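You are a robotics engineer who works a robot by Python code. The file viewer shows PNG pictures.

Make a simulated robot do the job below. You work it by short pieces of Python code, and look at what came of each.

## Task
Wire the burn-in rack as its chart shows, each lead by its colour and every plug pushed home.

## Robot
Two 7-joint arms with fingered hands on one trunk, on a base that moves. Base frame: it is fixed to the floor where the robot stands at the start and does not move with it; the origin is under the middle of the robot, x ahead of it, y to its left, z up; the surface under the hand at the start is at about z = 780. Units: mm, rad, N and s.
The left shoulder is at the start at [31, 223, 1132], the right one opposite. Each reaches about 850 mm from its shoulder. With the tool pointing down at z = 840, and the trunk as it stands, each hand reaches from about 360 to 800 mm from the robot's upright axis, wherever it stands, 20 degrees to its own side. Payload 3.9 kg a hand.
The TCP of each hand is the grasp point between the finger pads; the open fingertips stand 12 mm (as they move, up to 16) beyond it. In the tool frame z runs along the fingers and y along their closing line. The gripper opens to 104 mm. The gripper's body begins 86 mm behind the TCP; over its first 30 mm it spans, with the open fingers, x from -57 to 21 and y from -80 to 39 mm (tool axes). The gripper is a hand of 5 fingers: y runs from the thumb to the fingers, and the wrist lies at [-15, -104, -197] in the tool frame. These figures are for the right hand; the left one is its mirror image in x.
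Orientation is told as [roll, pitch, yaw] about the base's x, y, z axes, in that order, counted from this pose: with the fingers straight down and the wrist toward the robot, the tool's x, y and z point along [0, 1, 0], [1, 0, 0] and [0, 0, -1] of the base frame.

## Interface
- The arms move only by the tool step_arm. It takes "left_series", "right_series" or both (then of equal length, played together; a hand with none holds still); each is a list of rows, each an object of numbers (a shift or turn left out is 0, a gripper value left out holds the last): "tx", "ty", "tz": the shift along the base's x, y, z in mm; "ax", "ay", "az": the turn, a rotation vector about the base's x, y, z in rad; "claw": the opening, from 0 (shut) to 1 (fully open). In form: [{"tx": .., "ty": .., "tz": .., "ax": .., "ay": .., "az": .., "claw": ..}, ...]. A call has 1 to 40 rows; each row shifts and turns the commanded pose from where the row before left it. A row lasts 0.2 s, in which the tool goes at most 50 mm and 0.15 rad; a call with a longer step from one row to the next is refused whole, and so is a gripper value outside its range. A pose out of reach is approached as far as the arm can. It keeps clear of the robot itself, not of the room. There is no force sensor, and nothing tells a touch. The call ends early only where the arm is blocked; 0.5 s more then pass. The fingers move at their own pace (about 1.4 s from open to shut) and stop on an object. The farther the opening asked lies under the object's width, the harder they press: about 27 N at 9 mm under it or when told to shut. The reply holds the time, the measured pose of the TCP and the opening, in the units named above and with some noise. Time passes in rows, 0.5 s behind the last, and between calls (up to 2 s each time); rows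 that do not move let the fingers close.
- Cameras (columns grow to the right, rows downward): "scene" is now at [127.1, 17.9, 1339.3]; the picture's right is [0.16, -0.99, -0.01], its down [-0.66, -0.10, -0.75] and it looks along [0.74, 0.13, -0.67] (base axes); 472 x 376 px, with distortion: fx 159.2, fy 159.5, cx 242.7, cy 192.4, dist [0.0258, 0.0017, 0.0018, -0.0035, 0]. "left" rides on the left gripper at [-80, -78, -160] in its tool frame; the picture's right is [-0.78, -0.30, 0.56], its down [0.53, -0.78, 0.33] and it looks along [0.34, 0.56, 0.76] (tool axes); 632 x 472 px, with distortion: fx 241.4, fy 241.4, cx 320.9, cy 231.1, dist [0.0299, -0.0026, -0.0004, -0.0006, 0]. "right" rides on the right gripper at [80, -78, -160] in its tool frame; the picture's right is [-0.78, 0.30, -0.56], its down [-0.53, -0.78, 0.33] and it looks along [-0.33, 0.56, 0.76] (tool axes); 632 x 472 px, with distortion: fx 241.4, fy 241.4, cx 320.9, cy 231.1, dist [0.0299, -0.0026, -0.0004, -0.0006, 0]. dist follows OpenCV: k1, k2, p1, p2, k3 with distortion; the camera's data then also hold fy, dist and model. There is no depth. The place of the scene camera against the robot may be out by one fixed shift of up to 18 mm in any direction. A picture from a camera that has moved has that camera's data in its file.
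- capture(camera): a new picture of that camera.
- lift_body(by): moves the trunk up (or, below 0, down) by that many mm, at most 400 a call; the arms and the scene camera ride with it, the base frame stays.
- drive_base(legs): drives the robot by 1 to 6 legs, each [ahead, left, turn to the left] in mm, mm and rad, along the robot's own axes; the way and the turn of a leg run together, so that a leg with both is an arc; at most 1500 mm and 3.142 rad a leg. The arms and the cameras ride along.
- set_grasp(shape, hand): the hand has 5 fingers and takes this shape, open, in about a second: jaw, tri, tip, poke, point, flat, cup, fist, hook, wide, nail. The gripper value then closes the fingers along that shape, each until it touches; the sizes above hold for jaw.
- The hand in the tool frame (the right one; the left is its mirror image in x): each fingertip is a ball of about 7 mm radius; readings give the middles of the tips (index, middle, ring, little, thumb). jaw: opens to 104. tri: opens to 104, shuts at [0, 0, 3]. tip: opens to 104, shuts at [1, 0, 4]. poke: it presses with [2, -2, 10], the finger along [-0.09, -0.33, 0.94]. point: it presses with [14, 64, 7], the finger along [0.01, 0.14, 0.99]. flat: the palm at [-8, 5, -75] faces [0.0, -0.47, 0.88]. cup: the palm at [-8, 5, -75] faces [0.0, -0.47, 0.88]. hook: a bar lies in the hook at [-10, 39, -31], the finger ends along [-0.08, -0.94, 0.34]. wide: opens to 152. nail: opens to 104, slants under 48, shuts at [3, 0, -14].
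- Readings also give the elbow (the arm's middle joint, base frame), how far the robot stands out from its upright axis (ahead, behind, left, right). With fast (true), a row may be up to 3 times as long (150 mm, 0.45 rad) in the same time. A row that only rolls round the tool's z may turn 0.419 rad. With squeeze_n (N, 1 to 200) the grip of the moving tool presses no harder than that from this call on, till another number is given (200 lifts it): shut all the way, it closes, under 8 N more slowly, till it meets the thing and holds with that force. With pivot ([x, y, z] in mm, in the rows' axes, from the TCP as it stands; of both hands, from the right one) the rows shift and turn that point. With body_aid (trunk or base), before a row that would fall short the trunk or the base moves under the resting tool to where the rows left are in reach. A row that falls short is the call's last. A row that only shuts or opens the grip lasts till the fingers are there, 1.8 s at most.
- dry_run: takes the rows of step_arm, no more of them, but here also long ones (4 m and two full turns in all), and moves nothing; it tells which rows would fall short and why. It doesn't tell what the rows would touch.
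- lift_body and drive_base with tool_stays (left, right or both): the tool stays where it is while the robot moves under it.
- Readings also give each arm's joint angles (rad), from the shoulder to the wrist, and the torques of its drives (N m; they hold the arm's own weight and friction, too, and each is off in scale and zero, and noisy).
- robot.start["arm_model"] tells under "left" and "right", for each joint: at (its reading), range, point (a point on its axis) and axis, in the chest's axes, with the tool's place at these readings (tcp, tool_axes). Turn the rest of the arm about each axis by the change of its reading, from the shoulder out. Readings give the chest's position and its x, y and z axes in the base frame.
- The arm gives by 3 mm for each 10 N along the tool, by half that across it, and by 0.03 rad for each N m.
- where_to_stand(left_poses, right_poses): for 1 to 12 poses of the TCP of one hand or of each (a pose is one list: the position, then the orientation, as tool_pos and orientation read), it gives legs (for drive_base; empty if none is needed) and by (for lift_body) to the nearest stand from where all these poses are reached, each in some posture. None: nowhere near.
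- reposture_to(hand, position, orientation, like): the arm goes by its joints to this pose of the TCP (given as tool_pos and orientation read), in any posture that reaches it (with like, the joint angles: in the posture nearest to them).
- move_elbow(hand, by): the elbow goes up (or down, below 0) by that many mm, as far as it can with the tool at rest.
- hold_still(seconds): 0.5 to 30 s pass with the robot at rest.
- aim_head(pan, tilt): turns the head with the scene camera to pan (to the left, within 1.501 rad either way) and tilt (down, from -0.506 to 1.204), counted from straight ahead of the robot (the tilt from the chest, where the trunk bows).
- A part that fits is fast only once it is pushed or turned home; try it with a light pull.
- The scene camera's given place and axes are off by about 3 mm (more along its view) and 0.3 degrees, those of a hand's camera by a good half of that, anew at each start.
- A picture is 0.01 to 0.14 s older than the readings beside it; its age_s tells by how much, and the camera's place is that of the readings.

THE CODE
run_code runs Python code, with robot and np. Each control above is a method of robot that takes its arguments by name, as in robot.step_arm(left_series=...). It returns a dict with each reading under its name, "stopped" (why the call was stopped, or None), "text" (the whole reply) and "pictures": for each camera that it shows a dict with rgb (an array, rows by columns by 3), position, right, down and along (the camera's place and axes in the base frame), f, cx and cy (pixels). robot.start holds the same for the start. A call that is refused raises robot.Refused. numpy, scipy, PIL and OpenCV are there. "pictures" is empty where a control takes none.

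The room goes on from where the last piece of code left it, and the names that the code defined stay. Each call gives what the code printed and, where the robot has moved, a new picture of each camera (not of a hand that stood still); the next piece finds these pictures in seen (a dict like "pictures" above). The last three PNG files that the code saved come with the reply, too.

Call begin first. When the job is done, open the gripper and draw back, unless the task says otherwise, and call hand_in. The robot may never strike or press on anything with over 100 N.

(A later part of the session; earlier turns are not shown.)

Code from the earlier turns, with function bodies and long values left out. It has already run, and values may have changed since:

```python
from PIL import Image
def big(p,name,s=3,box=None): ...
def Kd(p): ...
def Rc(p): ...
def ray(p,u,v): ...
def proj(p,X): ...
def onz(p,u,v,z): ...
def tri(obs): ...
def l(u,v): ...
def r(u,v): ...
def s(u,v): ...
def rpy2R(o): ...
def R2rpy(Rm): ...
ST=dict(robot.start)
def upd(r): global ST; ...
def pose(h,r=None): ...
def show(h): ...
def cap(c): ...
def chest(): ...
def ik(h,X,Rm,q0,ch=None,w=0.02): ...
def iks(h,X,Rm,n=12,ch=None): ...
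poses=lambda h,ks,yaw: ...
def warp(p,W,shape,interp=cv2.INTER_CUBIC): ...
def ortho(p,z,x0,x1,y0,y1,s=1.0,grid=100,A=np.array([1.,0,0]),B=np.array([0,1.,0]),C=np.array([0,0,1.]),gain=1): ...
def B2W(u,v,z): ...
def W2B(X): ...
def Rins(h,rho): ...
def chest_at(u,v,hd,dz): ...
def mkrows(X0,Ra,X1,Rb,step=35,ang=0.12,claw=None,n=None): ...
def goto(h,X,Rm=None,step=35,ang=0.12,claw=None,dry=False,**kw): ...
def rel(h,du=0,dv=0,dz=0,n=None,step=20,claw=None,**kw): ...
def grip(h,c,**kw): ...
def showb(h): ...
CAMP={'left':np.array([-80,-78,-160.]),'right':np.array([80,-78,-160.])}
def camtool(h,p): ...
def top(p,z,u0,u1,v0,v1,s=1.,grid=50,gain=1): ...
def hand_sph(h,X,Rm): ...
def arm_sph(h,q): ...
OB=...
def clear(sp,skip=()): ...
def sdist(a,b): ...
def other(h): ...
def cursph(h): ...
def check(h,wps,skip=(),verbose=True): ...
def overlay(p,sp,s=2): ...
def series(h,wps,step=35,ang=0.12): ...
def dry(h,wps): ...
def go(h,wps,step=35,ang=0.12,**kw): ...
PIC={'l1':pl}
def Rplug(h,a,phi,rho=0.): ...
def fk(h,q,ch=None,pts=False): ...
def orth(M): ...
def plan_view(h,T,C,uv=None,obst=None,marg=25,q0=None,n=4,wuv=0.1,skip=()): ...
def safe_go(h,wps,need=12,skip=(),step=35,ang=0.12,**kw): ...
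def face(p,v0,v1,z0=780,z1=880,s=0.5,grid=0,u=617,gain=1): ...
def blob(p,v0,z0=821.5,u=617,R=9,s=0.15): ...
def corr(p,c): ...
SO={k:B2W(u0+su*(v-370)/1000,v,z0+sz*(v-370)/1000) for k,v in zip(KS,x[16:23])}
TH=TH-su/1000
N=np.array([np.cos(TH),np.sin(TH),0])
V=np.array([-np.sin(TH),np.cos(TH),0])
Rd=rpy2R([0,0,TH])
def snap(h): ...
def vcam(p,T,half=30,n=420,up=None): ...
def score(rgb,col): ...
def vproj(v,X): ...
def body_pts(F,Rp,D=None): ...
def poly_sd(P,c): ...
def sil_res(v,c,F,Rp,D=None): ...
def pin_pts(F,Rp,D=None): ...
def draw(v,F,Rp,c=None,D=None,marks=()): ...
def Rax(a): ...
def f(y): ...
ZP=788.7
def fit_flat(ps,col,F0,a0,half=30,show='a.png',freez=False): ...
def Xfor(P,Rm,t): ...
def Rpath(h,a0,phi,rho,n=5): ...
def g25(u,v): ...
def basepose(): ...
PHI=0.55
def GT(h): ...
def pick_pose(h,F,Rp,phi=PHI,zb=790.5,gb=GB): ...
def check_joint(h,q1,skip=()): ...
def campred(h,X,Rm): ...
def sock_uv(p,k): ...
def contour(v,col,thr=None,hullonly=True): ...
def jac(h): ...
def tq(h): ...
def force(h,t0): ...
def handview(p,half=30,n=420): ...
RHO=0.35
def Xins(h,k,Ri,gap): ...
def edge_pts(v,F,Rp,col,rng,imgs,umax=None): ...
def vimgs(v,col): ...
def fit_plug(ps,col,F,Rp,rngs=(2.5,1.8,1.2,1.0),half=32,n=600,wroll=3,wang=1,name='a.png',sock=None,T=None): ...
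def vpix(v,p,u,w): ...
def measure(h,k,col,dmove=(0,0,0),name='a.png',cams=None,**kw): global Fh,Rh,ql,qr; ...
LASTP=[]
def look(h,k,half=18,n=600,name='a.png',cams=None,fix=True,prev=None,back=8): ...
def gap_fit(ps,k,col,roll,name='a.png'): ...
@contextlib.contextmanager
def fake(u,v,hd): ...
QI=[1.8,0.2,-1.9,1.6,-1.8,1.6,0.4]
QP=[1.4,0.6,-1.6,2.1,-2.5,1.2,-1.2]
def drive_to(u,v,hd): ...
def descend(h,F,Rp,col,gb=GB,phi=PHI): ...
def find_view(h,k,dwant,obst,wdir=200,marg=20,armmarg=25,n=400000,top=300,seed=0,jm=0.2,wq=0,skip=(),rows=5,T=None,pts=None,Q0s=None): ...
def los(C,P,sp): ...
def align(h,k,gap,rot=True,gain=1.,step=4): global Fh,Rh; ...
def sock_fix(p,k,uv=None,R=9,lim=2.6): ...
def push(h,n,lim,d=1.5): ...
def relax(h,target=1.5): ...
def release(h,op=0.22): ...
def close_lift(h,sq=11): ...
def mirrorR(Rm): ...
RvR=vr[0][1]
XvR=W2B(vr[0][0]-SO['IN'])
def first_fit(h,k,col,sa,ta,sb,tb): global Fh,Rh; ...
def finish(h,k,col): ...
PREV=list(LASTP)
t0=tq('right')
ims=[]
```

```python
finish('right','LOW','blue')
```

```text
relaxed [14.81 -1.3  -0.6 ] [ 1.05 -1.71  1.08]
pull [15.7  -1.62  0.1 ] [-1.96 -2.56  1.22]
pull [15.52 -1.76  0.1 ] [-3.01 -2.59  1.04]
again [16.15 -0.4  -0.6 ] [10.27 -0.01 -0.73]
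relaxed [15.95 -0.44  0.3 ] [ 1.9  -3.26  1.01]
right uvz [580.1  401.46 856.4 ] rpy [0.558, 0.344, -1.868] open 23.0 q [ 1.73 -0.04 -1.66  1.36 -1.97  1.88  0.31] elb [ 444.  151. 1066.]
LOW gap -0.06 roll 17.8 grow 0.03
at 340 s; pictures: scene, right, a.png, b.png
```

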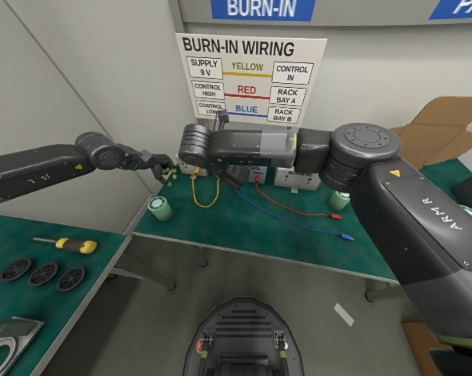

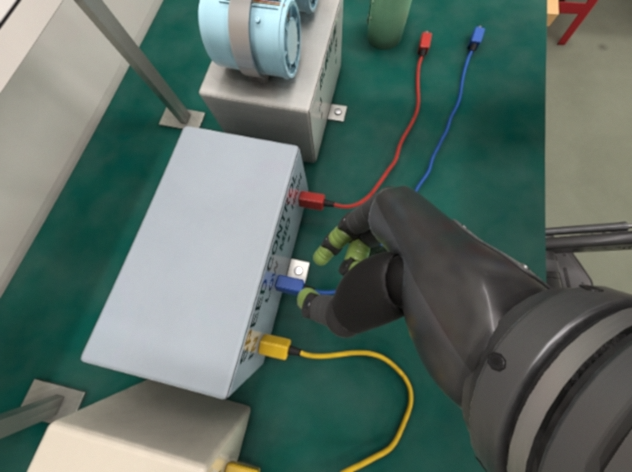

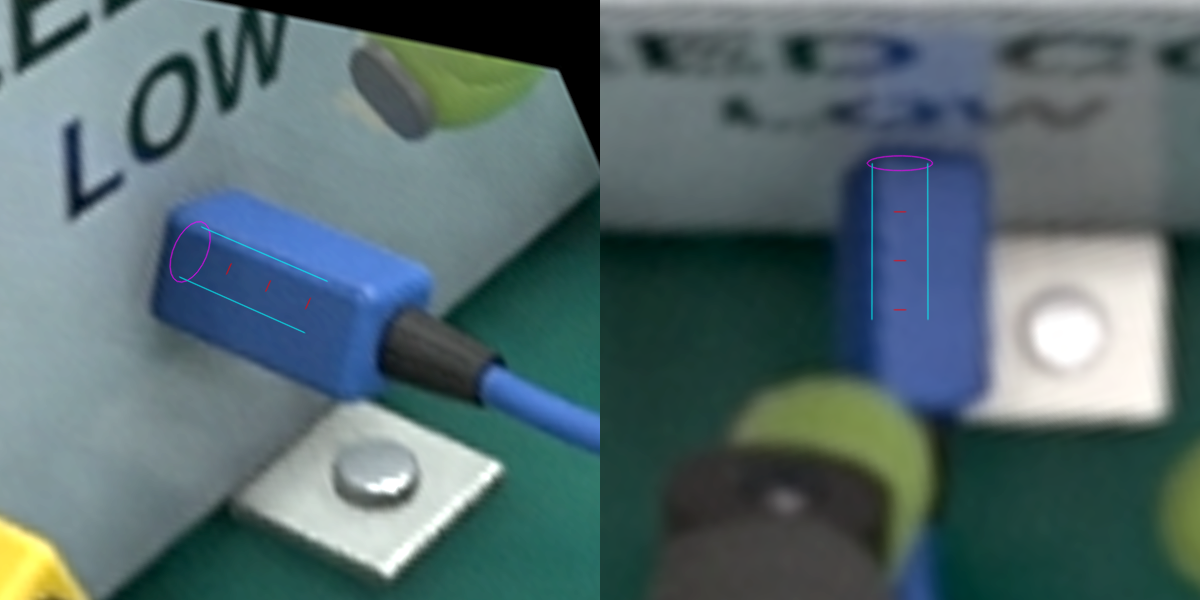

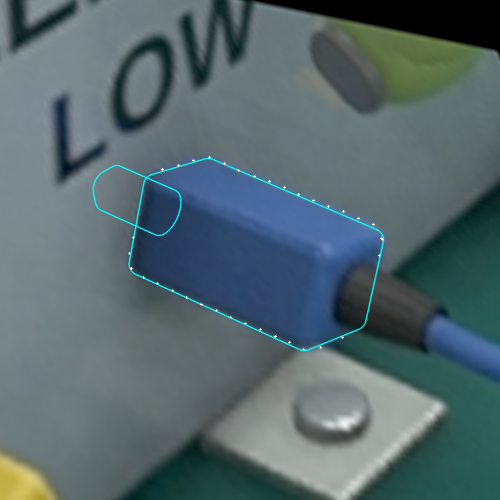

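```python
OB['bplug1']=([560,405,805],[622,423,830])
X,Rm=pose('left'); safe_go('left',[(X+B2W(0,10,60),Rm),(B2W(540,620,960),rpy2R([0,0,TH+0.17]))],need=5); showb('left')
X,Rm=pose('right')
safe_go('right',[(X+B2W(-35,-10,50),Rm),(B2W(530,200,930),Rplug('right',B2W(.6,.8,0),0.3)),(B2W(520,-20,900),rpy2R([0,0,TH]))]); showb('right')
pr=snap('right'); Image.fromarray(top(pr,789,400,640,-60,300,0.3,20)).save('a.png')
```

```text
left path clear {'table': 51, 'supply': 26, 'yloop': 59, 'arm': 25} jm 0.3 err 0.0 q [ 1.95  1.01 -1.58  1.88 -1.9   1.31 -2.22]
left uvz [540.64 620.57 961.1 ] rpy [0.0, -0.006, -0.042] open 23.8 q [ 2.09  1.   -1.72  1.88 -1.85  1.25 -2.21] elb [ 192.  795. 1127.]
right path clear {'control': 48, 'm2': 41, 'rplug1': 57, 'bplug1': 41, 'arm': 10} jm 0.15 err 0.0 q [ 0.21  1.92 -0.1   2.28 -1.92  0.93 -2.05]
NOT MOVED 10 every row is in reach
right fingertips at the last pose, as now bent (base frame): [[523.0, -134.0, 897.0], [500.0, -138.0, 948.0], [493.0, -153.0, 957.0], [490.0, -164.0, 963.0], [487.0, -126.0, 898.0]]
right uvz [580.08 401.56 856.3 ] rpy [0.558, 0.343, -1.868] open 23.0 q [ 1.74 -0.04 -1.65  1.37 -1.96  1.89  0.32] elb [ 447.  152. 1066.]
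at 341 s; pictures: scene, left, a.png
```

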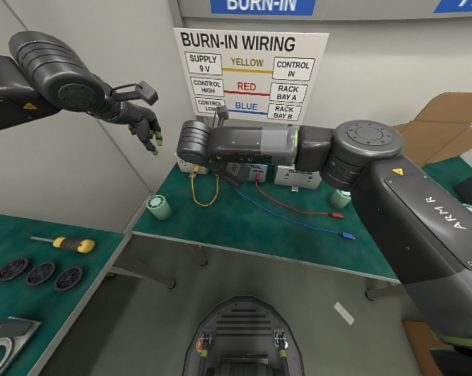

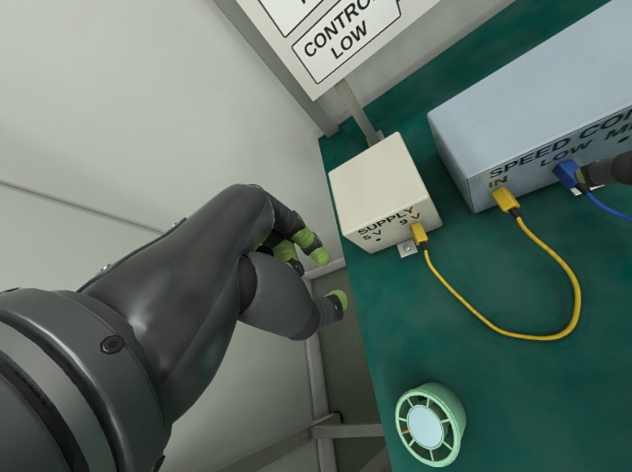

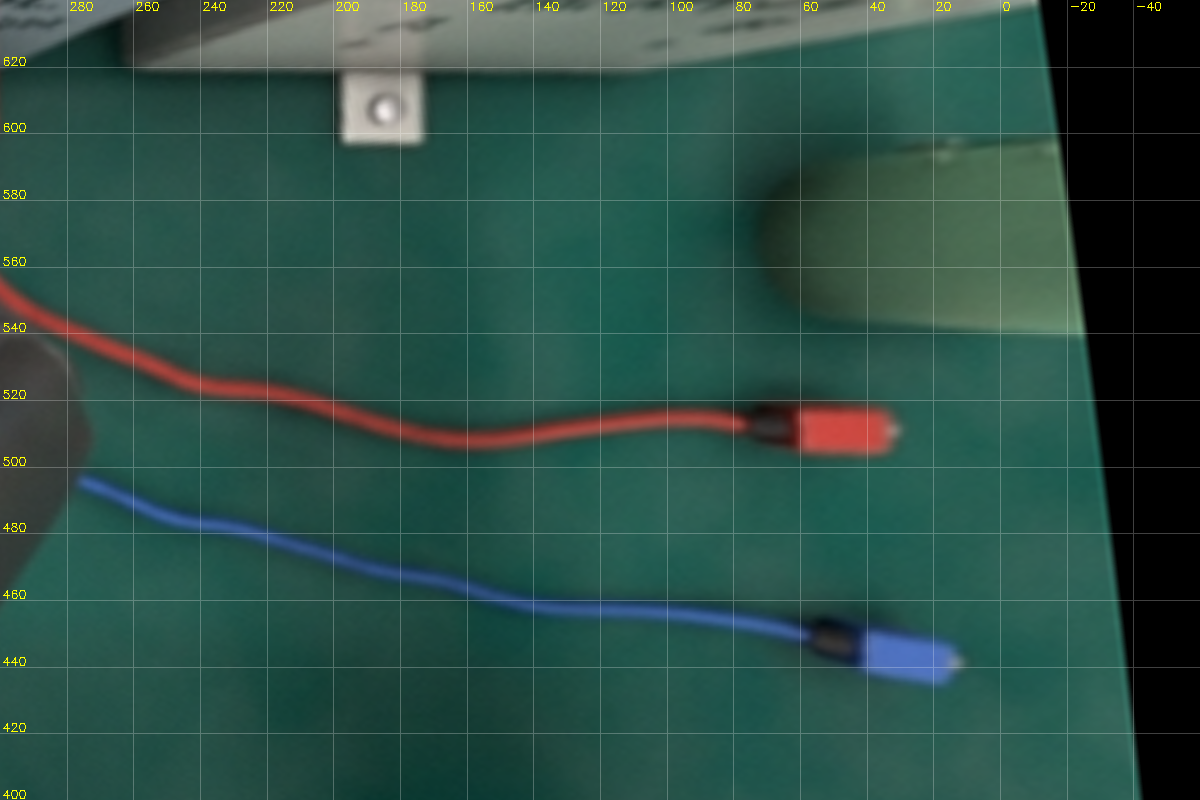

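```python
OB['m2']=([544,22,780],[594,72,853])
safe_go('left',[(B2W(540,690,960),pose('left')[1])])
X,Rm=pose('right')
safe_go('right',[(X+B2W(-30,-20,50),Rm),(B2W(540,220,930),Rplug('right',B2W(.6,.8,0),0.3)),(B2W(520,120,930),rpy2R([0,0,TH]))]); showb('right')
X,Rm=pose('left'); safe_go('left',[(B2W(540,620,960),Rm)])
pr=snap('right'); Fr2,Rr2=fit_flat([pr],'red',B2W(511,38,ZP),-V); Fb2,Rb2=fit_flat([pr],'blue',B2W(441,18,ZP),B2W(-.17,-1,0),show='b.png')
for st in [(45,150,-0.15),(45,100,-0.1),(45,120,-0.25),(30,170,-0.3),(70,130,-0.2)]:
  with fake(*st):
    print(st); Ri=Rplug('left',N,PHI,RHO)
    for nm,(X,Rm),q0 in [('r2',pick_pose('left',Fr2-22*N,Rr2),QP),('b2',pick_pose('left',Fb2,Rb2),QP),('A',(Xins('left','A',Ri,20),Ri),QI),('B',(Xins('left','B',Ri,20),Ri),QI)]:
        q,e1,e2,m=ik('left',X,Rm,q0); print('   ',nm,q,round(e1,1),round(m,2),W2B(fk('left',q,pts=True)[2][3]).round())
    X=SO['B']+B2W(*XvR)+B2W(0,0,75); q,e1,e2,m=ik('right',X,RvR,QP); print('    obs',q,round(e1,1),round(m,2))
```

```text
left path clear {'arm': 50} jm 0.56 err 0.0 q [ 1.92  1.12 -1.52  1.78 -1.85  1.27 -2.44]
right path clear {'control': 45, 'rplug1': 54, 'bplug1': 43} jm 0.2 err 0.0 q [ 2.01  1.1  -1.62  2.31 -1.98  1.51 -1.76]
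right uvz [520.73 119.87 931.9 ] rpy [0.0, 0.003, -0.212] open 23.0 q [ 2.29  1.07 -1.97  2.3  -1.94  1.35 -1.7 ] elb [ 326. -185. 1151.]
left path clear {} jm 0.64 err 0.0 q [ 1.95  1.01 -1.58  1.87 -1.9   1.3  -2.23]
red front [513.32  42.2  788.7 ] dir deg -91.0 med res 0.25
blue front [444.61  24.08 788.7 ] dir deg -100.4 med res 0.44
(45, 150, -0.15)
    r2 [ 1.41  0.56 -1.64  2.14 -2.7   1.2  -1.06] 0.0 0.16 [421. 479. 977.]
    b2 [ 1.31  0.55 -1.56  2.19 -2.7   1.19 -1.21] 0.0 0.16 [414. 475. 951.]
    A [ 1.95  0.49 -2.03  1.98 -1.95  1.55  0.37] 0.0 0.46 [ 436.  458. 1125.]
    B [ 1.95  0.24 -2.03  1.79 -1.83  1.53  0.42] 0.0 0.47 [ 449.  375. 1133.]
    obs [ 1.74  0.91 -1.55  1.92 -1.93  1.06 -2.2 ] 0.0 0.59
(45, 100, -0.1)
    r2 [ 1.26  0.67 -1.48  2.19 -2.69  1.17 -1.25] 0.0 0.17 [375. 482. 949.]
    b2 [ 1.15  0.65 -1.4   2.25 -2.67  1.16 -1.41] 0.0 0.19 [365. 477. 923.]
    A [ 1.92  0.6  -2.    2.02 -2.02  1.55  0.27] 0.0 0.46 [ 409.  459. 1114.]
    B [ 1.95  0.33 -2.02  1.87 -1.89  1.52  0.37] 0.0 0.48 [ 434.  376. 1130.]
    obs [ 1.76  0.87 -1.57  1.99 -2.    1.11 -2.03] 0.0 0.53
(45, 120, -0.25)
    r2 [ 1.24  0.79 -1.49  2.27 -2.75  1.24 -1.13] 0.0 0.12 [415. 481. 956.]
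    b2 [ 1.13  0.75 -1.39  2.33 -2.74  1.23 -1.29] 0.0 0.12 [405. 475. 929.]
    A [ 1.93  0.74 -2.02  2.12 -2.02  1.61  0.36] 0.0 0.4 [ 442.  464. 1111.]
    B [ 1.97  0.46 -2.05  1.96 -1.88  1.56  0.47] 0.0 0.44 [ 466.  376. 1132.]
    obs [ 1.78  0.69 -1.61  1.84 -1.93  1.04 -2.14] 0.0 0.67
(30, 170, -0.3)
    r2 [ 1.41  0.68 -1.64  2.17 -2.72  1.24 -0.99] 0.0 0.14 [443. 476. 983.]
    b2 [ 1.31  0.65 -1.56  2.22 -2.73  1.22 -1.13] 0.0 0.13 [436. 470. 958.]
    A [ 1.95  0.64 -2.04  2.02 -1.95  1.59  0.41] 0.0 0.41 [ 454.  461. 1119.]
    B [ 1.96  0.37 -2.05  1.83 -1.83  1.56  0.46] 0.0 0.45 [ 465.  376. 1132.]
    obs [ 1.77  0.69 -1.6   1.7  -1.83  0.98 -2.35] 0.0 0.65
(70, 130, -0.2)
    r2 [ 1.34  0.68 -1.61  2.28 -2.77  1.28 -1.03] 0.0 0.1 [444. 477. 966.]
    b2 [ 1.22  0.65 -1.53  2.34 -2.77  1.27 -1.19] 0.0 0.09 [435. 470. 938.]
    A [ 1.96  0.63 -2.05  2.14 -1.98  1.59  0.44] 0.0 0.37 [ 463.  459. 1124.]
    B [ 1.99  0.34 -2.06  1.97 -1.84  1.55  0.53] 0.0 0.46 [ 481.  370. 1141.]
    obs [ 1.76  0.84 -1.57  1.99 -1.97  1.08 -2.11] 0.0 0.53
at 347 s; pictures: scene, right, a.png, b.png
```

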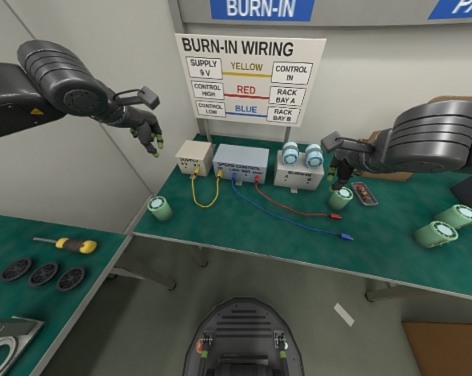

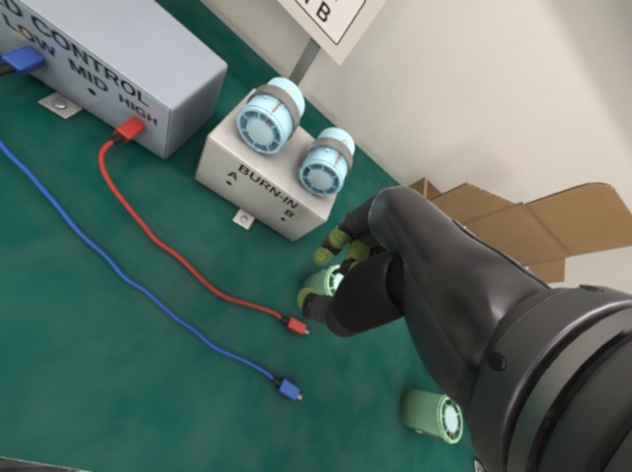

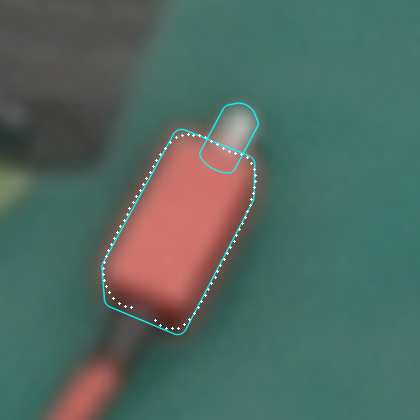

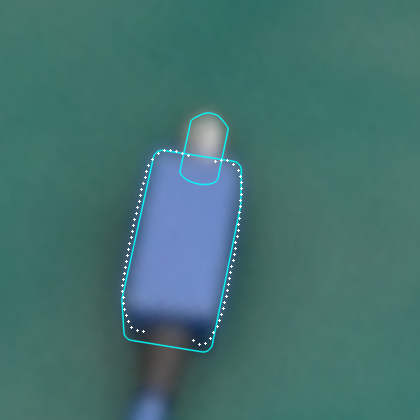

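```python
X,Rm=pose('left'); safe_go('left',[(B2W(470,620,980),Rm)])
drive_to(45,150,-0.15); showb('left'); showb('right')
upd(robot.set_grasp(shape='point',hand='right')); tipR=np.array([14.5,64.5,-1.0]); print(ST['right_fingertips'])
if safe_go('right',[(Xfor(B2W(520,60,930),Rd,tipR),Rd),(Xfor(B2W(527,60,880),Rd,tipR),Rd)]):
    showb('right'); pr=snap('right'); pl=snap('left')
    Image.fromarray(np.hstack([top(pr,852,480,620,-10,130,0.25,10),top(pr,789,480,620,-10,130,0.25,10)])).save('a.png')
    Fr2,Rr2=fit_flat([pr],'red',Fr2,Rr2[:,0],show='b.png')
```

```text
left path clear {} jm 0.4 err 0.0 q [ 1.98  1.17 -1.49  2.11 -1.84  1.41 -2.18]
base [ 40.74 152.85   0.  ] -0.154
left uvz [558.6  340.44 978.6 ] rpy [0.001, -0.003, -0.368] open 23.8 q [ 2.11  1.16 -1.66  2.11 -1.83  1.35 -2.16] elb [ 306.  632. 1125.]
right uvz [ 447.05 -149.97  931.  ] rpy [0.002, 0.002, -0.539] open 23.0 q [ 2.28  1.06 -1.98  2.3  -1.96  1.35 -1.69] elb [ 165. -375. 1157.]
[[14.5, 63.8, -0.6], [-8.6, -8.5, -54.1], [-25.1, -10.2, -59.3], [-36.9, -9.8, -59.9], [18.3, 32.9, -26.2]]
right path clear {} jm 0.21 err 0.0 q [ 1.97  0.51 -1.8   2.21 -2.11  1.36 -1.49]
right uvz [462.39  45.17 879.5 ] rpy [0.003, 0.003, -0.213] open 0.1 q [ 2.12  0.5  -1.9   2.23 -2.05  1.27 -1.44] elb [ 312. -256. 1166.]
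red front [512.1   42.44 788.7 ] dir deg -91.3 med res 0.1
at 355 s; pictures: scene, right, left, a.png, b.png
```

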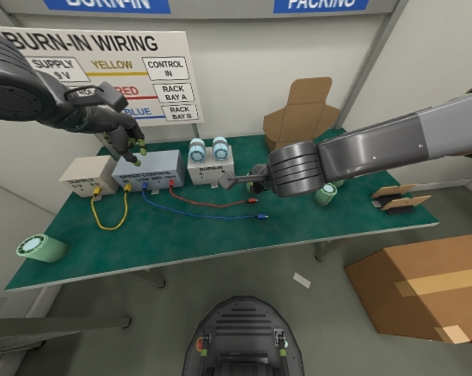

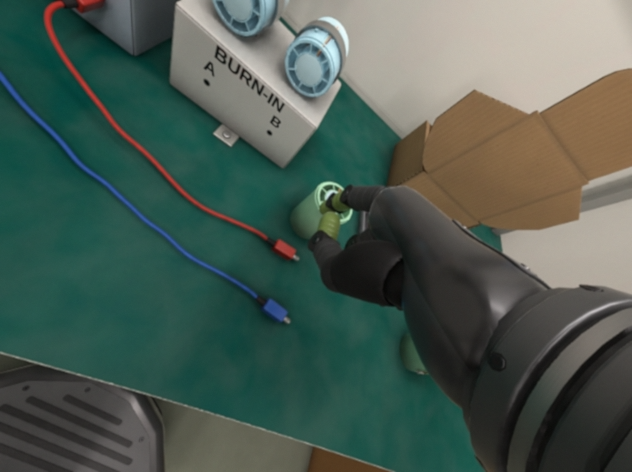

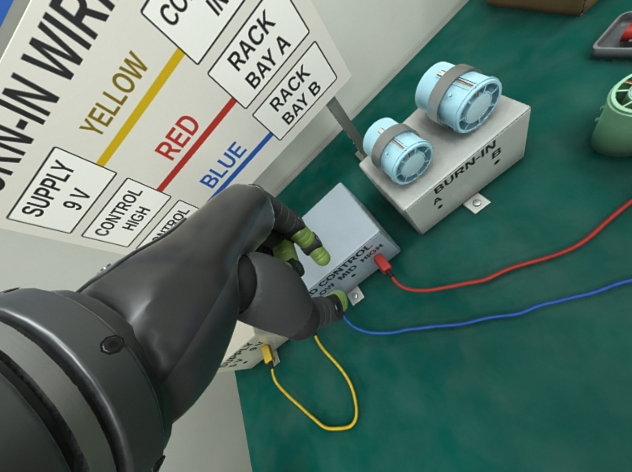

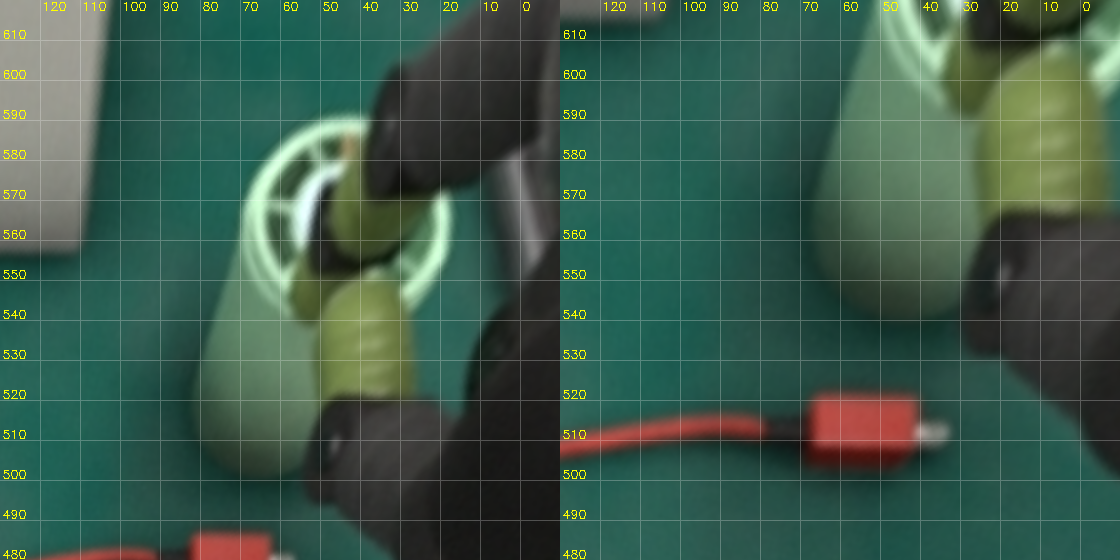

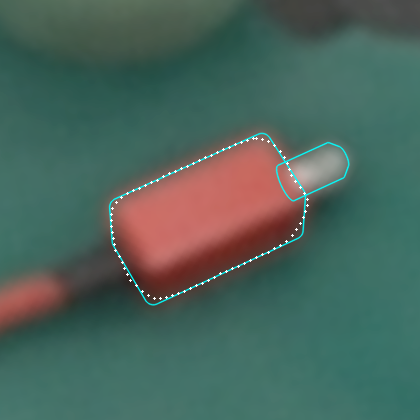

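```python
OB['m2']=([541,19,780],[591,69,853]); PIC['m2_before']=pr
go('right',[(Xfor(B2W(528,63,815),Rd,tipR),Rd)],step=12); X,Rm=pose('right'); print(W2B(X+Rm@tipR))
go('right',[(Xfor(B2W(528.5,63,792.5),Rd,tipR),Rd)],step=6); X,Rm=pose('right'); print(W2B(X+Rm@tipR))
rel('right',du=-30,step=4); rel('right',du=4,n=1); rel('right',dz=85,step=15)
safe_go('right',[(B2W(470,-10,900),Rd)]); pr=snap('right')
Image.fromarray(top(pr,789,400,620,-20,260,0.3,20)).save('a.png')
Fr2,Rr2=fit_flat([pr],'red',Fr2-25*N,Rr2[:,0],show='b.png')
```

```text
[528.78  64.66 816.56]
go miss right [-0.95 -2.58 -1.5 ] 0.004
[527.59  60.21 790.96]
right path clear {} jm 0.23 err 0.0 q [ 1.98  0.71 -1.71  2.24 -2.05  1.36 -1.69]
red front [479.    48.43 788.7 ] dir deg -98.5 med res 0.08
at 365 s; pictures: scene, right, a.png, b.png
```

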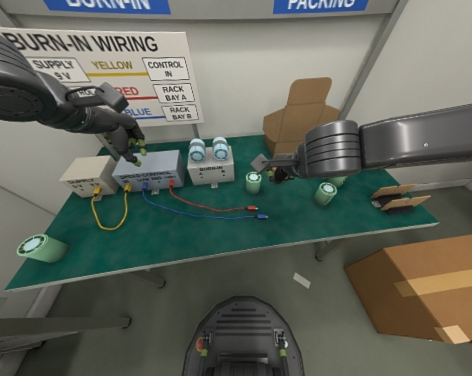

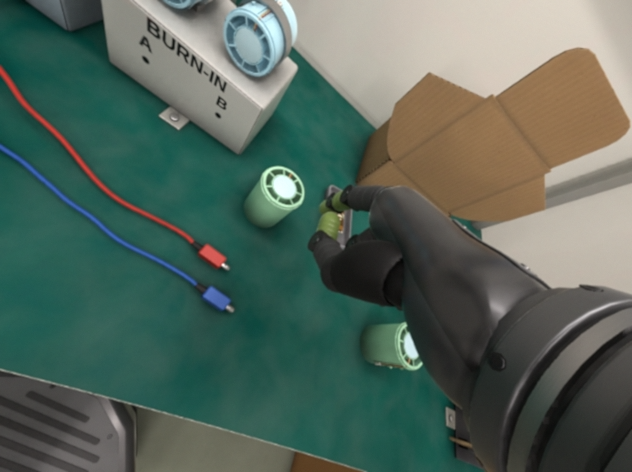

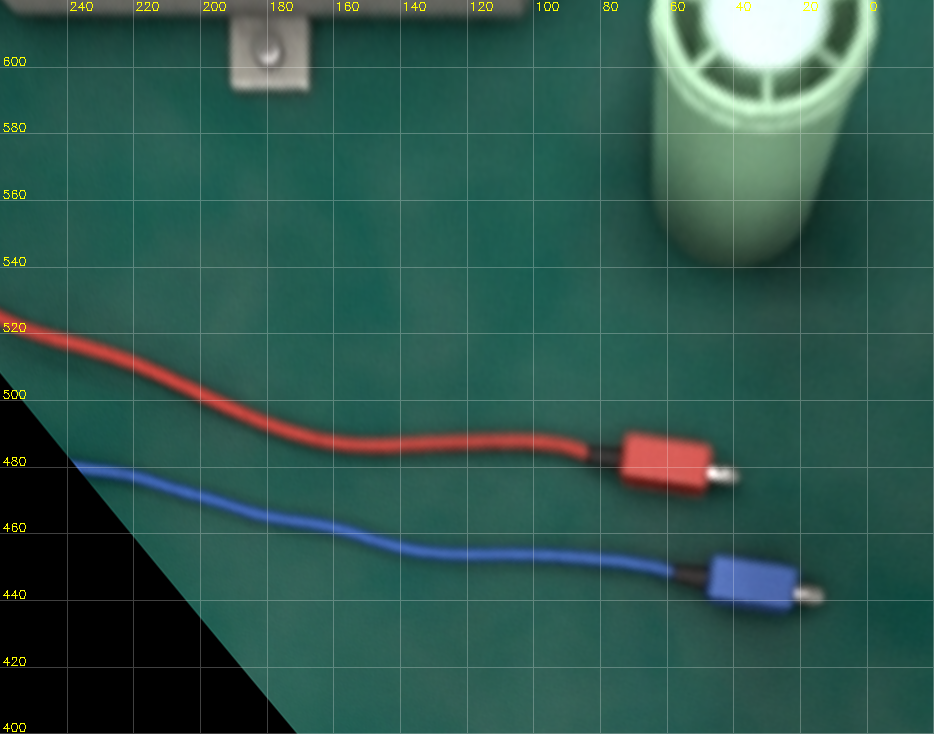

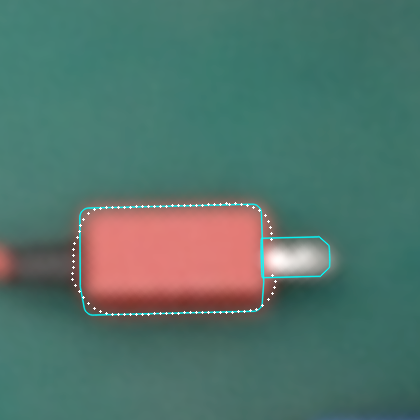

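```python
safe_go('right',[(B2W(500,-190,950),Rd)]); upd(robot.set_grasp(shape='tip',hand='right')); grip('right',0.2)
grip('left',0.18,squeeze_n=10)
Xp,Rp_=pick_pose('left',Fr2,Rr2)
if safe_go('left',[(B2W(490,200,940),Rp_),(Xp+[0,0,70],Rp_),(Xp+[0,0,16],Rp_)],need=8):
    showb('left'); pl=snap('left'); Fr2,Rr2=fit_flat([pl],'red',Fr2,Rr2[:,0])
```

```text
right path clear {} jm 0.29 err 0.0 q [ 1.9   1.15 -1.48  2.03 -1.84  1.28 -2.38]
left path clear {'table': 17, 'm2': 13} jm 0.16 err 0.0 q [ 1.33  0.64 -1.49  2.18 -2.6   1.15 -1.29]
left uvz [481.73  66.94 808.9 ] rpy [-0.549, 0.0, -0.356] open 19.9 q [ 1.56  0.63 -1.74  2.18 -2.61  1.06 -1.1 ] elb [ 423.  497. 1016.]
red front [478.47  46.45 788.7 ] dir deg -98.2 med res 0.16
at 375 s; pictures: scene, right, left, a.png
```

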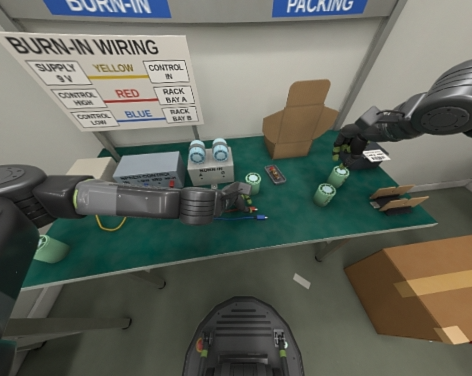

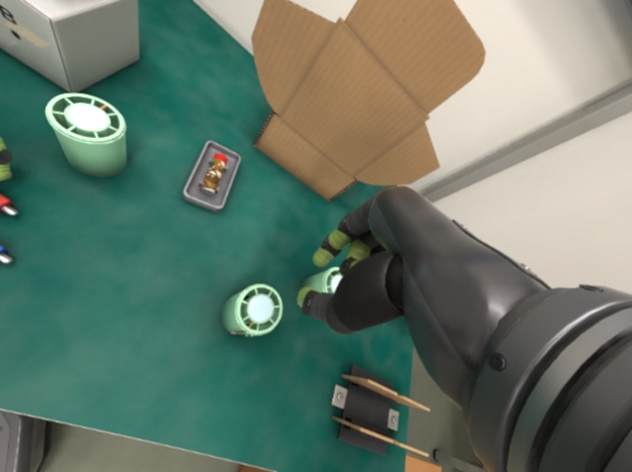

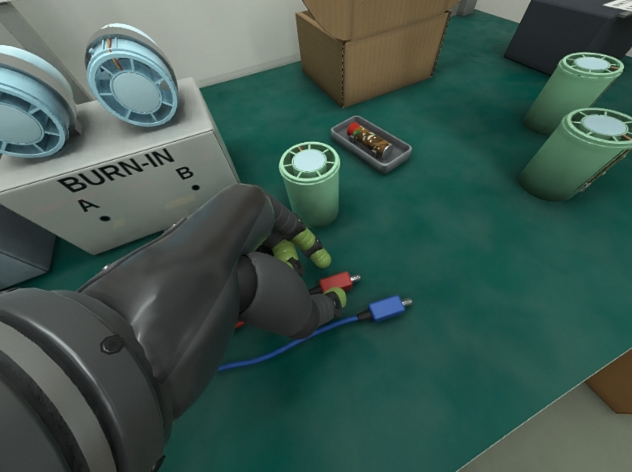

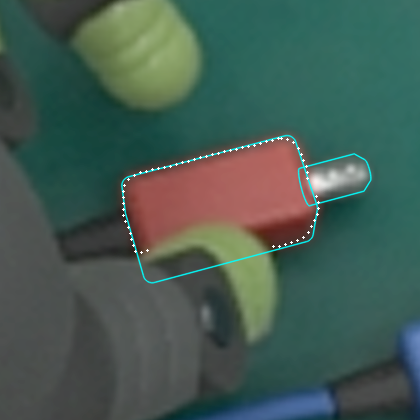

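```python
Fr2,Rr2=descend('left',Fr2,Rr2,'red',gb=17)
```

```text
0 [0.6  0.48 2.26] [-0.3   1.36  0.38]
1 [ 0.03  0.26 -0.04] [ 0.03  1.18 -0.02]
2 [-0.24  0.1  -0.34] [ 0.81 -1.4  -1.05]
3 [-0.24  0.1  -0.54] [-0.2   1.   -1.27]
4 [ 1.16  0.71 -0.54] [-1.28  2.21 -2.91]
5 [ 1.22  0.92 -0.34] [ 1.15 -2.42 -6.31]
red front [479.96  46.69 788.7 ] dir deg -100.1 med res 0.18
grip point in plug frame [-17.04  -2.14   2.06]
at 380 s; pictures: scene, left, a.png
```

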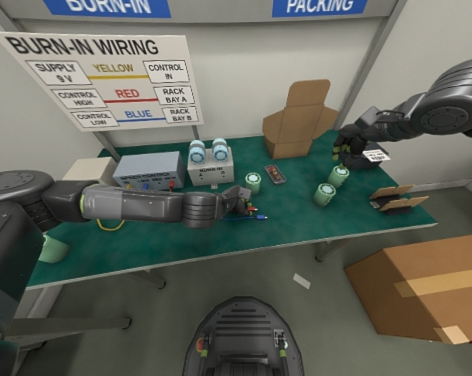

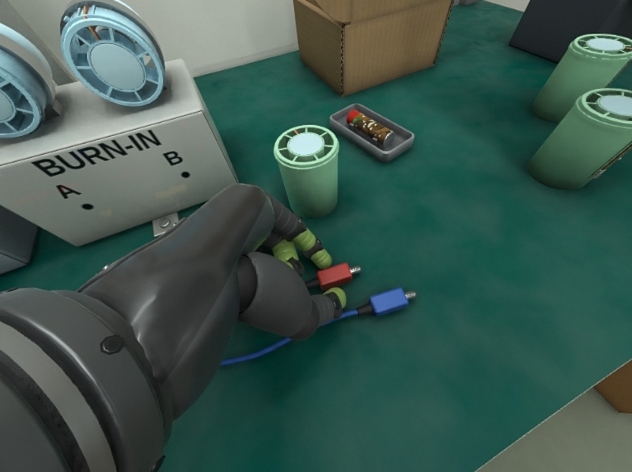

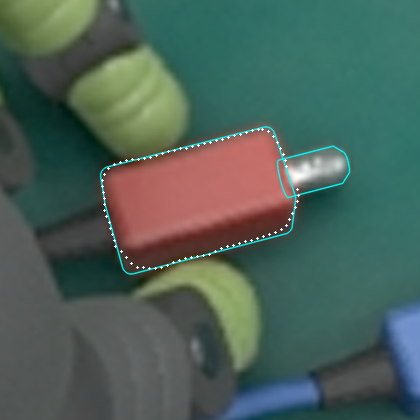

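```python
rel('left',du=1.5,dz=1.0,n=1)
pg=close_lift('left',10)
if 4<ST['left_opening']<13:
    Ri=Rplug('left',N,PHI,RHO); Rs=Rpath('left',Rr2[:,0],PHI,RHO,4)
    wps=[(pose('left')[0]+[0,0,18],pose('left')[1]),(B2W(490,115,828),Rs[1]),(B2W(510,165,828),Rs[2]),(B2W(535,205,826),Ri),(Xins('left','A',Ri,28),Ri)]
    safe_go('left',wps,need=8,step=12,ang=0.07); showb('left')
pl=snap('left'); Image.fromarray(np.hstack([handview(p)['rgb'] for p in pg+[pl]])).save('b.png')
obst=np.vstack([arm_sph('left',ik('left',Xins('left','A',Ri,g),Ri,ST['left_joint angles'])[0]) for g in (0,-10)]+[cursph('left')])
OB['tray']=([575,-75,780],[670,-20,805])
vr2=find_view('right','A',(-0.42,-0.77,0.47),obst,n=800000,rows=8,wq=40,jm=0.25)
sp=hand_sph('left',Xins('left','A',Ri,3),Ri)
for X,Rm,q in vr2: print([round(los(X+Rm@CAMP['right'],SO['A']-g*N,sp)) for g in (0,5,10)])
```

```text
10.5 [-1.0, 11.0, 3.6] [-0.1, -13.3, 3.2]
left path clear {'table': 26, 'rack': 46, 'm2': 11, 'rplug1': 42} jm 0.2 err 0.0 q [ 1.97  0.51 -2.04  2.02 -1.93  1.56  0.39]
left uvz [562.1  222.93 823.7 ] rpy [-0.555, 0.348, 1.35] open 10.2 q [ 1.77  0.57 -1.8   2.03 -2.05  1.75  0.31] elb [ 434.  477. 1072.]
0 right cam [509.  28. 930.] dir [-0.4  -0.8   0.45] D 242 uv 114 126 tcp [687.  59. 856.] rpy [-0.2  -0.59  0.62] q [ 1.56  0.54 -1.64  1.51 -2.47  0.23 -2.51] elb [ 320. -274. 1013.]
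1 right cam [490.  37. 946.] dir [-0.46 -0.73  0.5 ] D 251 uv 121 90 tcp [666.  36. 861.] rpy [-0.28 -0.45  0.54] q [ 1.63  0.59 -1.67  1.66 -2.53  0.51 -2.42] elb [ 314. -285. 1034.]
2 right cam [494.  27. 943.] dir [-0.44 -0.76  0.48] D 255 uv 179 78 tcp [660.  38. 841.] rpy [-0.26 -0.33  0.65] q [ 1.87  0.5  -2.01  1.58 -2.24  0.31 -2.52] elb [ 329. -265. 1097.]
3 right cam [492.  13. 944.] dir [-0.42 -0.78  0.46] D 268 uv 125 96 tcp [672.  32. 871.] rpy [-0.32 -0.51  0.67] q [ 1.66  0.61 -1.71  1.62 -2.49  0.32 -2.52] elb [ 309. -293. 1042.]
4 right cam [511.  15. 928.] dir [-0.38 -0.82  0.43] D 251 uv 149 93 tcp [677.  44. 829.] rpy [-0.14 -0.45  0.61] q [ 1.79  0.5  -2.    1.47 -2.26  0.11 -2.45] elb [ 332. -264. 1073.]
5 right cam [497.  33. 961.] dir [-0.42 -0.73  0.54] D 259 uv 144 88 tcp [658.  32. 850.] rpy [-0.19 -0.32  0.51] q [ 1.83  0.54 -1.91  1.61 -2.22  0.43 -2.47] elb [ 324. -273. 1086.]
6 right cam [481.  -5. 952.] dir [-0.43 -0.78  0.46] D 290 uv 108 117 tcp [639.   3. 837.] rpy [ 0.08 -0.45  0.27] q [ 1.52  0.72 -1.59  1.7  -2.38  0.43 -2.34] elb [ 279. -318. 1009.]
7 right cam [497.  19. 934.] dir [-0.42 -0.79  0.45] D 256 uv 142 93 tcp [682.  51. 882.] rpy [-0.49 -0.5   0.85] q [ 1.68  0.57 -1.74  1.59 -2.55  0.26 -2.6 ] elb [ 319. -281. 1047.]
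[13, 9, 5]
[11, 8, 4]
[12, 8, 4]
[13, 9, 5]
[14, 10, 5]
[12, 9, 5]
[13, 9, 5]
[13, 9, 5]
at 390 s; pictures: scene, left, b.png
```

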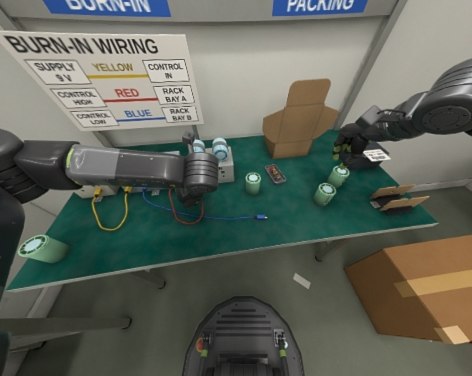

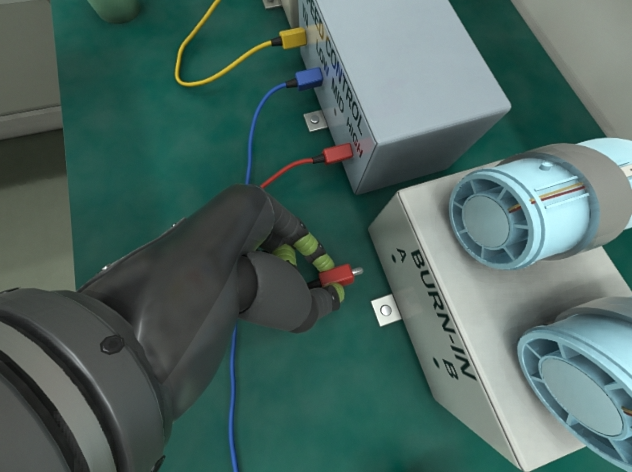

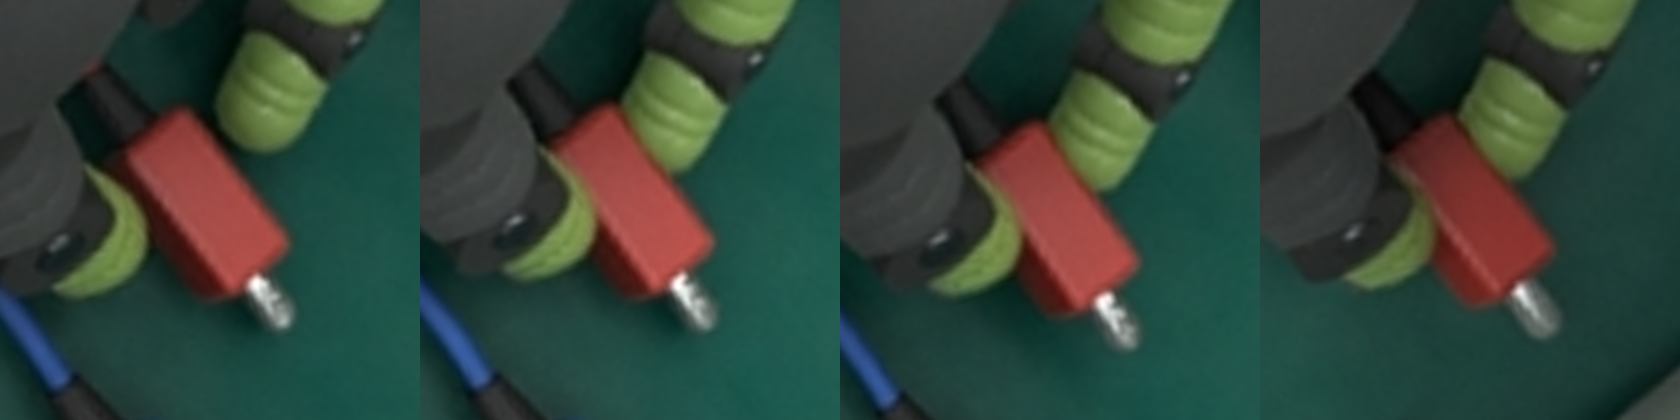

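```python
pr=snap('right'); ps=cap('scene'); big(ps,'a.png',6,(240,60,370,200)); big(pr,'b.png',3,(200,0,520,230))
for nm,a,b in [('FBL',(256,147),(272,158)),('FBR',(333,199),(310,152)),('lflap',(252,42),(263,122)),('lidTR',(484,50),(330,80)),('rflap',(439,166),(340,112)),('FTL',(272,112),(274,142))]:
    X,e=tri([(pr,*a),(ps,*b)]); print(nm,W2B(X).round(),e)
```

```text
FBL [720. -86. 797.] [2.59 2.59]
FBR [ 683. -228.  843.] [0.2 0.2]
lflap [715. -30. 950.] [17.04 17.04]
lidTR [ 703. -210. 1082.] [3.52 3.52]
rflap [ 674. -269. 1001.] [1.88 1.88]
FTL [717. -82. 877.] [4.45 4.45]
at 390 s; pictures: a.png, b.png
```

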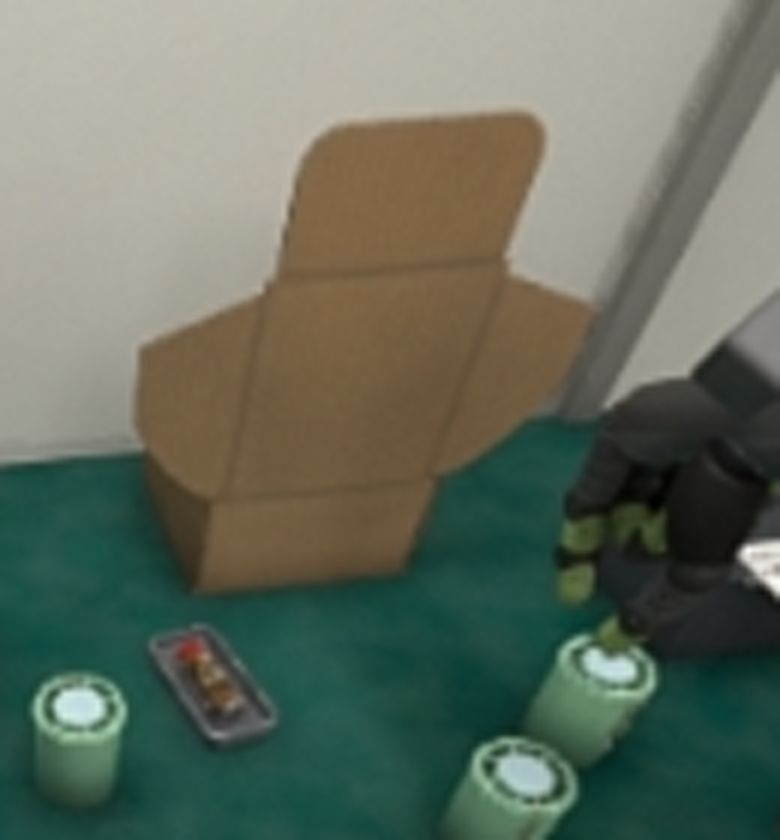

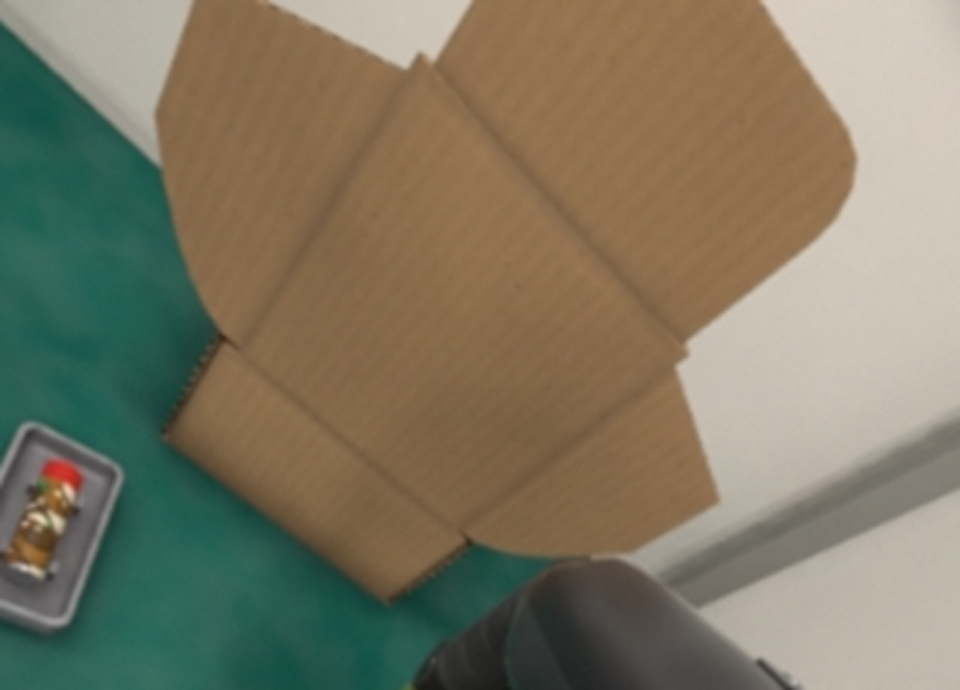

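```python
OB['card']=([675,-300,780],[900,-5,1100])
vr2=find_view('right','A',(-0.5,-0.68,0.53),obst,n=800000,rows=8,wq=60,jm=0.25,marg=22)
for X,Rm,q in vr2: print([round(los(X+Rm@CAMP['right'],SO['A']-g*N,sp)) for g in (0,5,10)])
```

```text
0 right cam [ 447.   36. 1000.] dir [-0.52 -0.61  0.6 ] D 303 uv 103 61 tcp [533. -16. 833.] rpy [ 0.13 -0.02 -0.15] q [ 1.66  0.76 -1.63  2.02 -2.23  1.1  -1.89] elb [ 276. -326. 1046.]
1 right cam [432.  41. 986.] dir [-0.58 -0.6   0.55] D 300 uv 107 50 tcp [533. -17. 829.] rpy [ 0.08 -0.1  -0.12] q [ 1.63  0.76 -1.63  2.07 -2.37  1.12 -1.86] elb [ 274. -328. 1038.]
2 right cam [460.  17. 984.] dir [-0.49 -0.68  0.55] D 299 uv 109 72 tcp [598. -18. 851.] rpy [-0.03 -0.25  0.17] q [ 1.67  0.74 -1.65  1.88 -2.34  0.81 -2.22] elb [ 280. -323. 1047.]
3 right cam [ 474.   14. 1004.] dir [-0.43 -0.68  0.6 ] D 306 uv 93 98 tcp [580. -20. 843.] rpy [ 0.16 -0.12 -0.02] q [ 1.66  0.76 -1.61  1.87 -2.18  0.89 -2.11] elb [ 277. -326. 1044.]
4 right cam [ 461.   30. 1021.] dir [-0.46 -0.61  0.64] D 313 uv 89 85 tcp [547. -22. 854.] rpy [ 0.13 -0.02 -0.14] q [ 1.72  0.75 -1.63  1.97 -2.14  1.09 -1.95] elb [ 278. -325. 1061.]
5 right cam [434.  19. 983.] dir [-0.55 -0.65  0.52] D 311 uv 105 89 tcp [563. -20. 841.] rpy [ 0.1  -0.26 -0.01] q [ 1.51  0.82 -1.51  2.03 -2.49  0.95 -2.01] elb [ 257. -338. 1012.]
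6 right cam [ 440.   35. 1011.] dir [-0.53 -0.59  0.61] D 314 uv 90 59 tcp [488. -12. 828.] rpy [ 0.24  0.14 -0.33] q [ 1.66  0.79 -1.62  2.11 -2.12  1.2  -1.66] elb [ 268. -333. 1046.]
7 right cam [ 434.   23. 1000.] dir [-0.54 -0.62  0.57] D 318 uv 94 90 tcp [556. -26. 856.] rpy [ 0.08 -0.22 -0.05] q [ 1.61  0.81 -1.56  2.06 -2.42  1.02 -1.96] elb [ 261. -338. 1034.]
[6, 3, -1]
[3, 0, -3]
[9, 5, 2]
[11, 7, 4]
[9, 5, 1]
[6, 3, 0]
[6, 2, -1]
[6, 2, -1]
at 390 s; pictures: none, as the robot has not moved
```

```python
Xv,Rv,qv=vr2[2]
if safe_go('right',[(Xv+B2W(-30,-20,80),Rv),(Xv,Rv)],need=12,step=25):
    showb('right'); pr=snap('right'); pl=snap('left'); T=SO['A']-30*N
    va,vb=vcam(pr,T,45,700),vcam(pl,T,45,700,up=N); Image.fromarray(np.hstack([va['rgb'],vb['rgb']])).save('a.png')
```

```text
right path clear {'table': 54, 'm2': 29, 'card': 40, 'tray': 31} jm 0.47 err 0.0 q [ 1.67  0.74 -1.66  1.88 -2.34  0.81 -2.22]
right uvz [598.31 -18.06 850.7 ] rpy [-0.025, -0.256, 0.172] open 18.1 q [ 1.9   0.72 -1.93  1.9  -2.35  0.69 -2.05] elb [ 281. -317. 1096.]
at 393 s; pictures: scene, right, a.png
```

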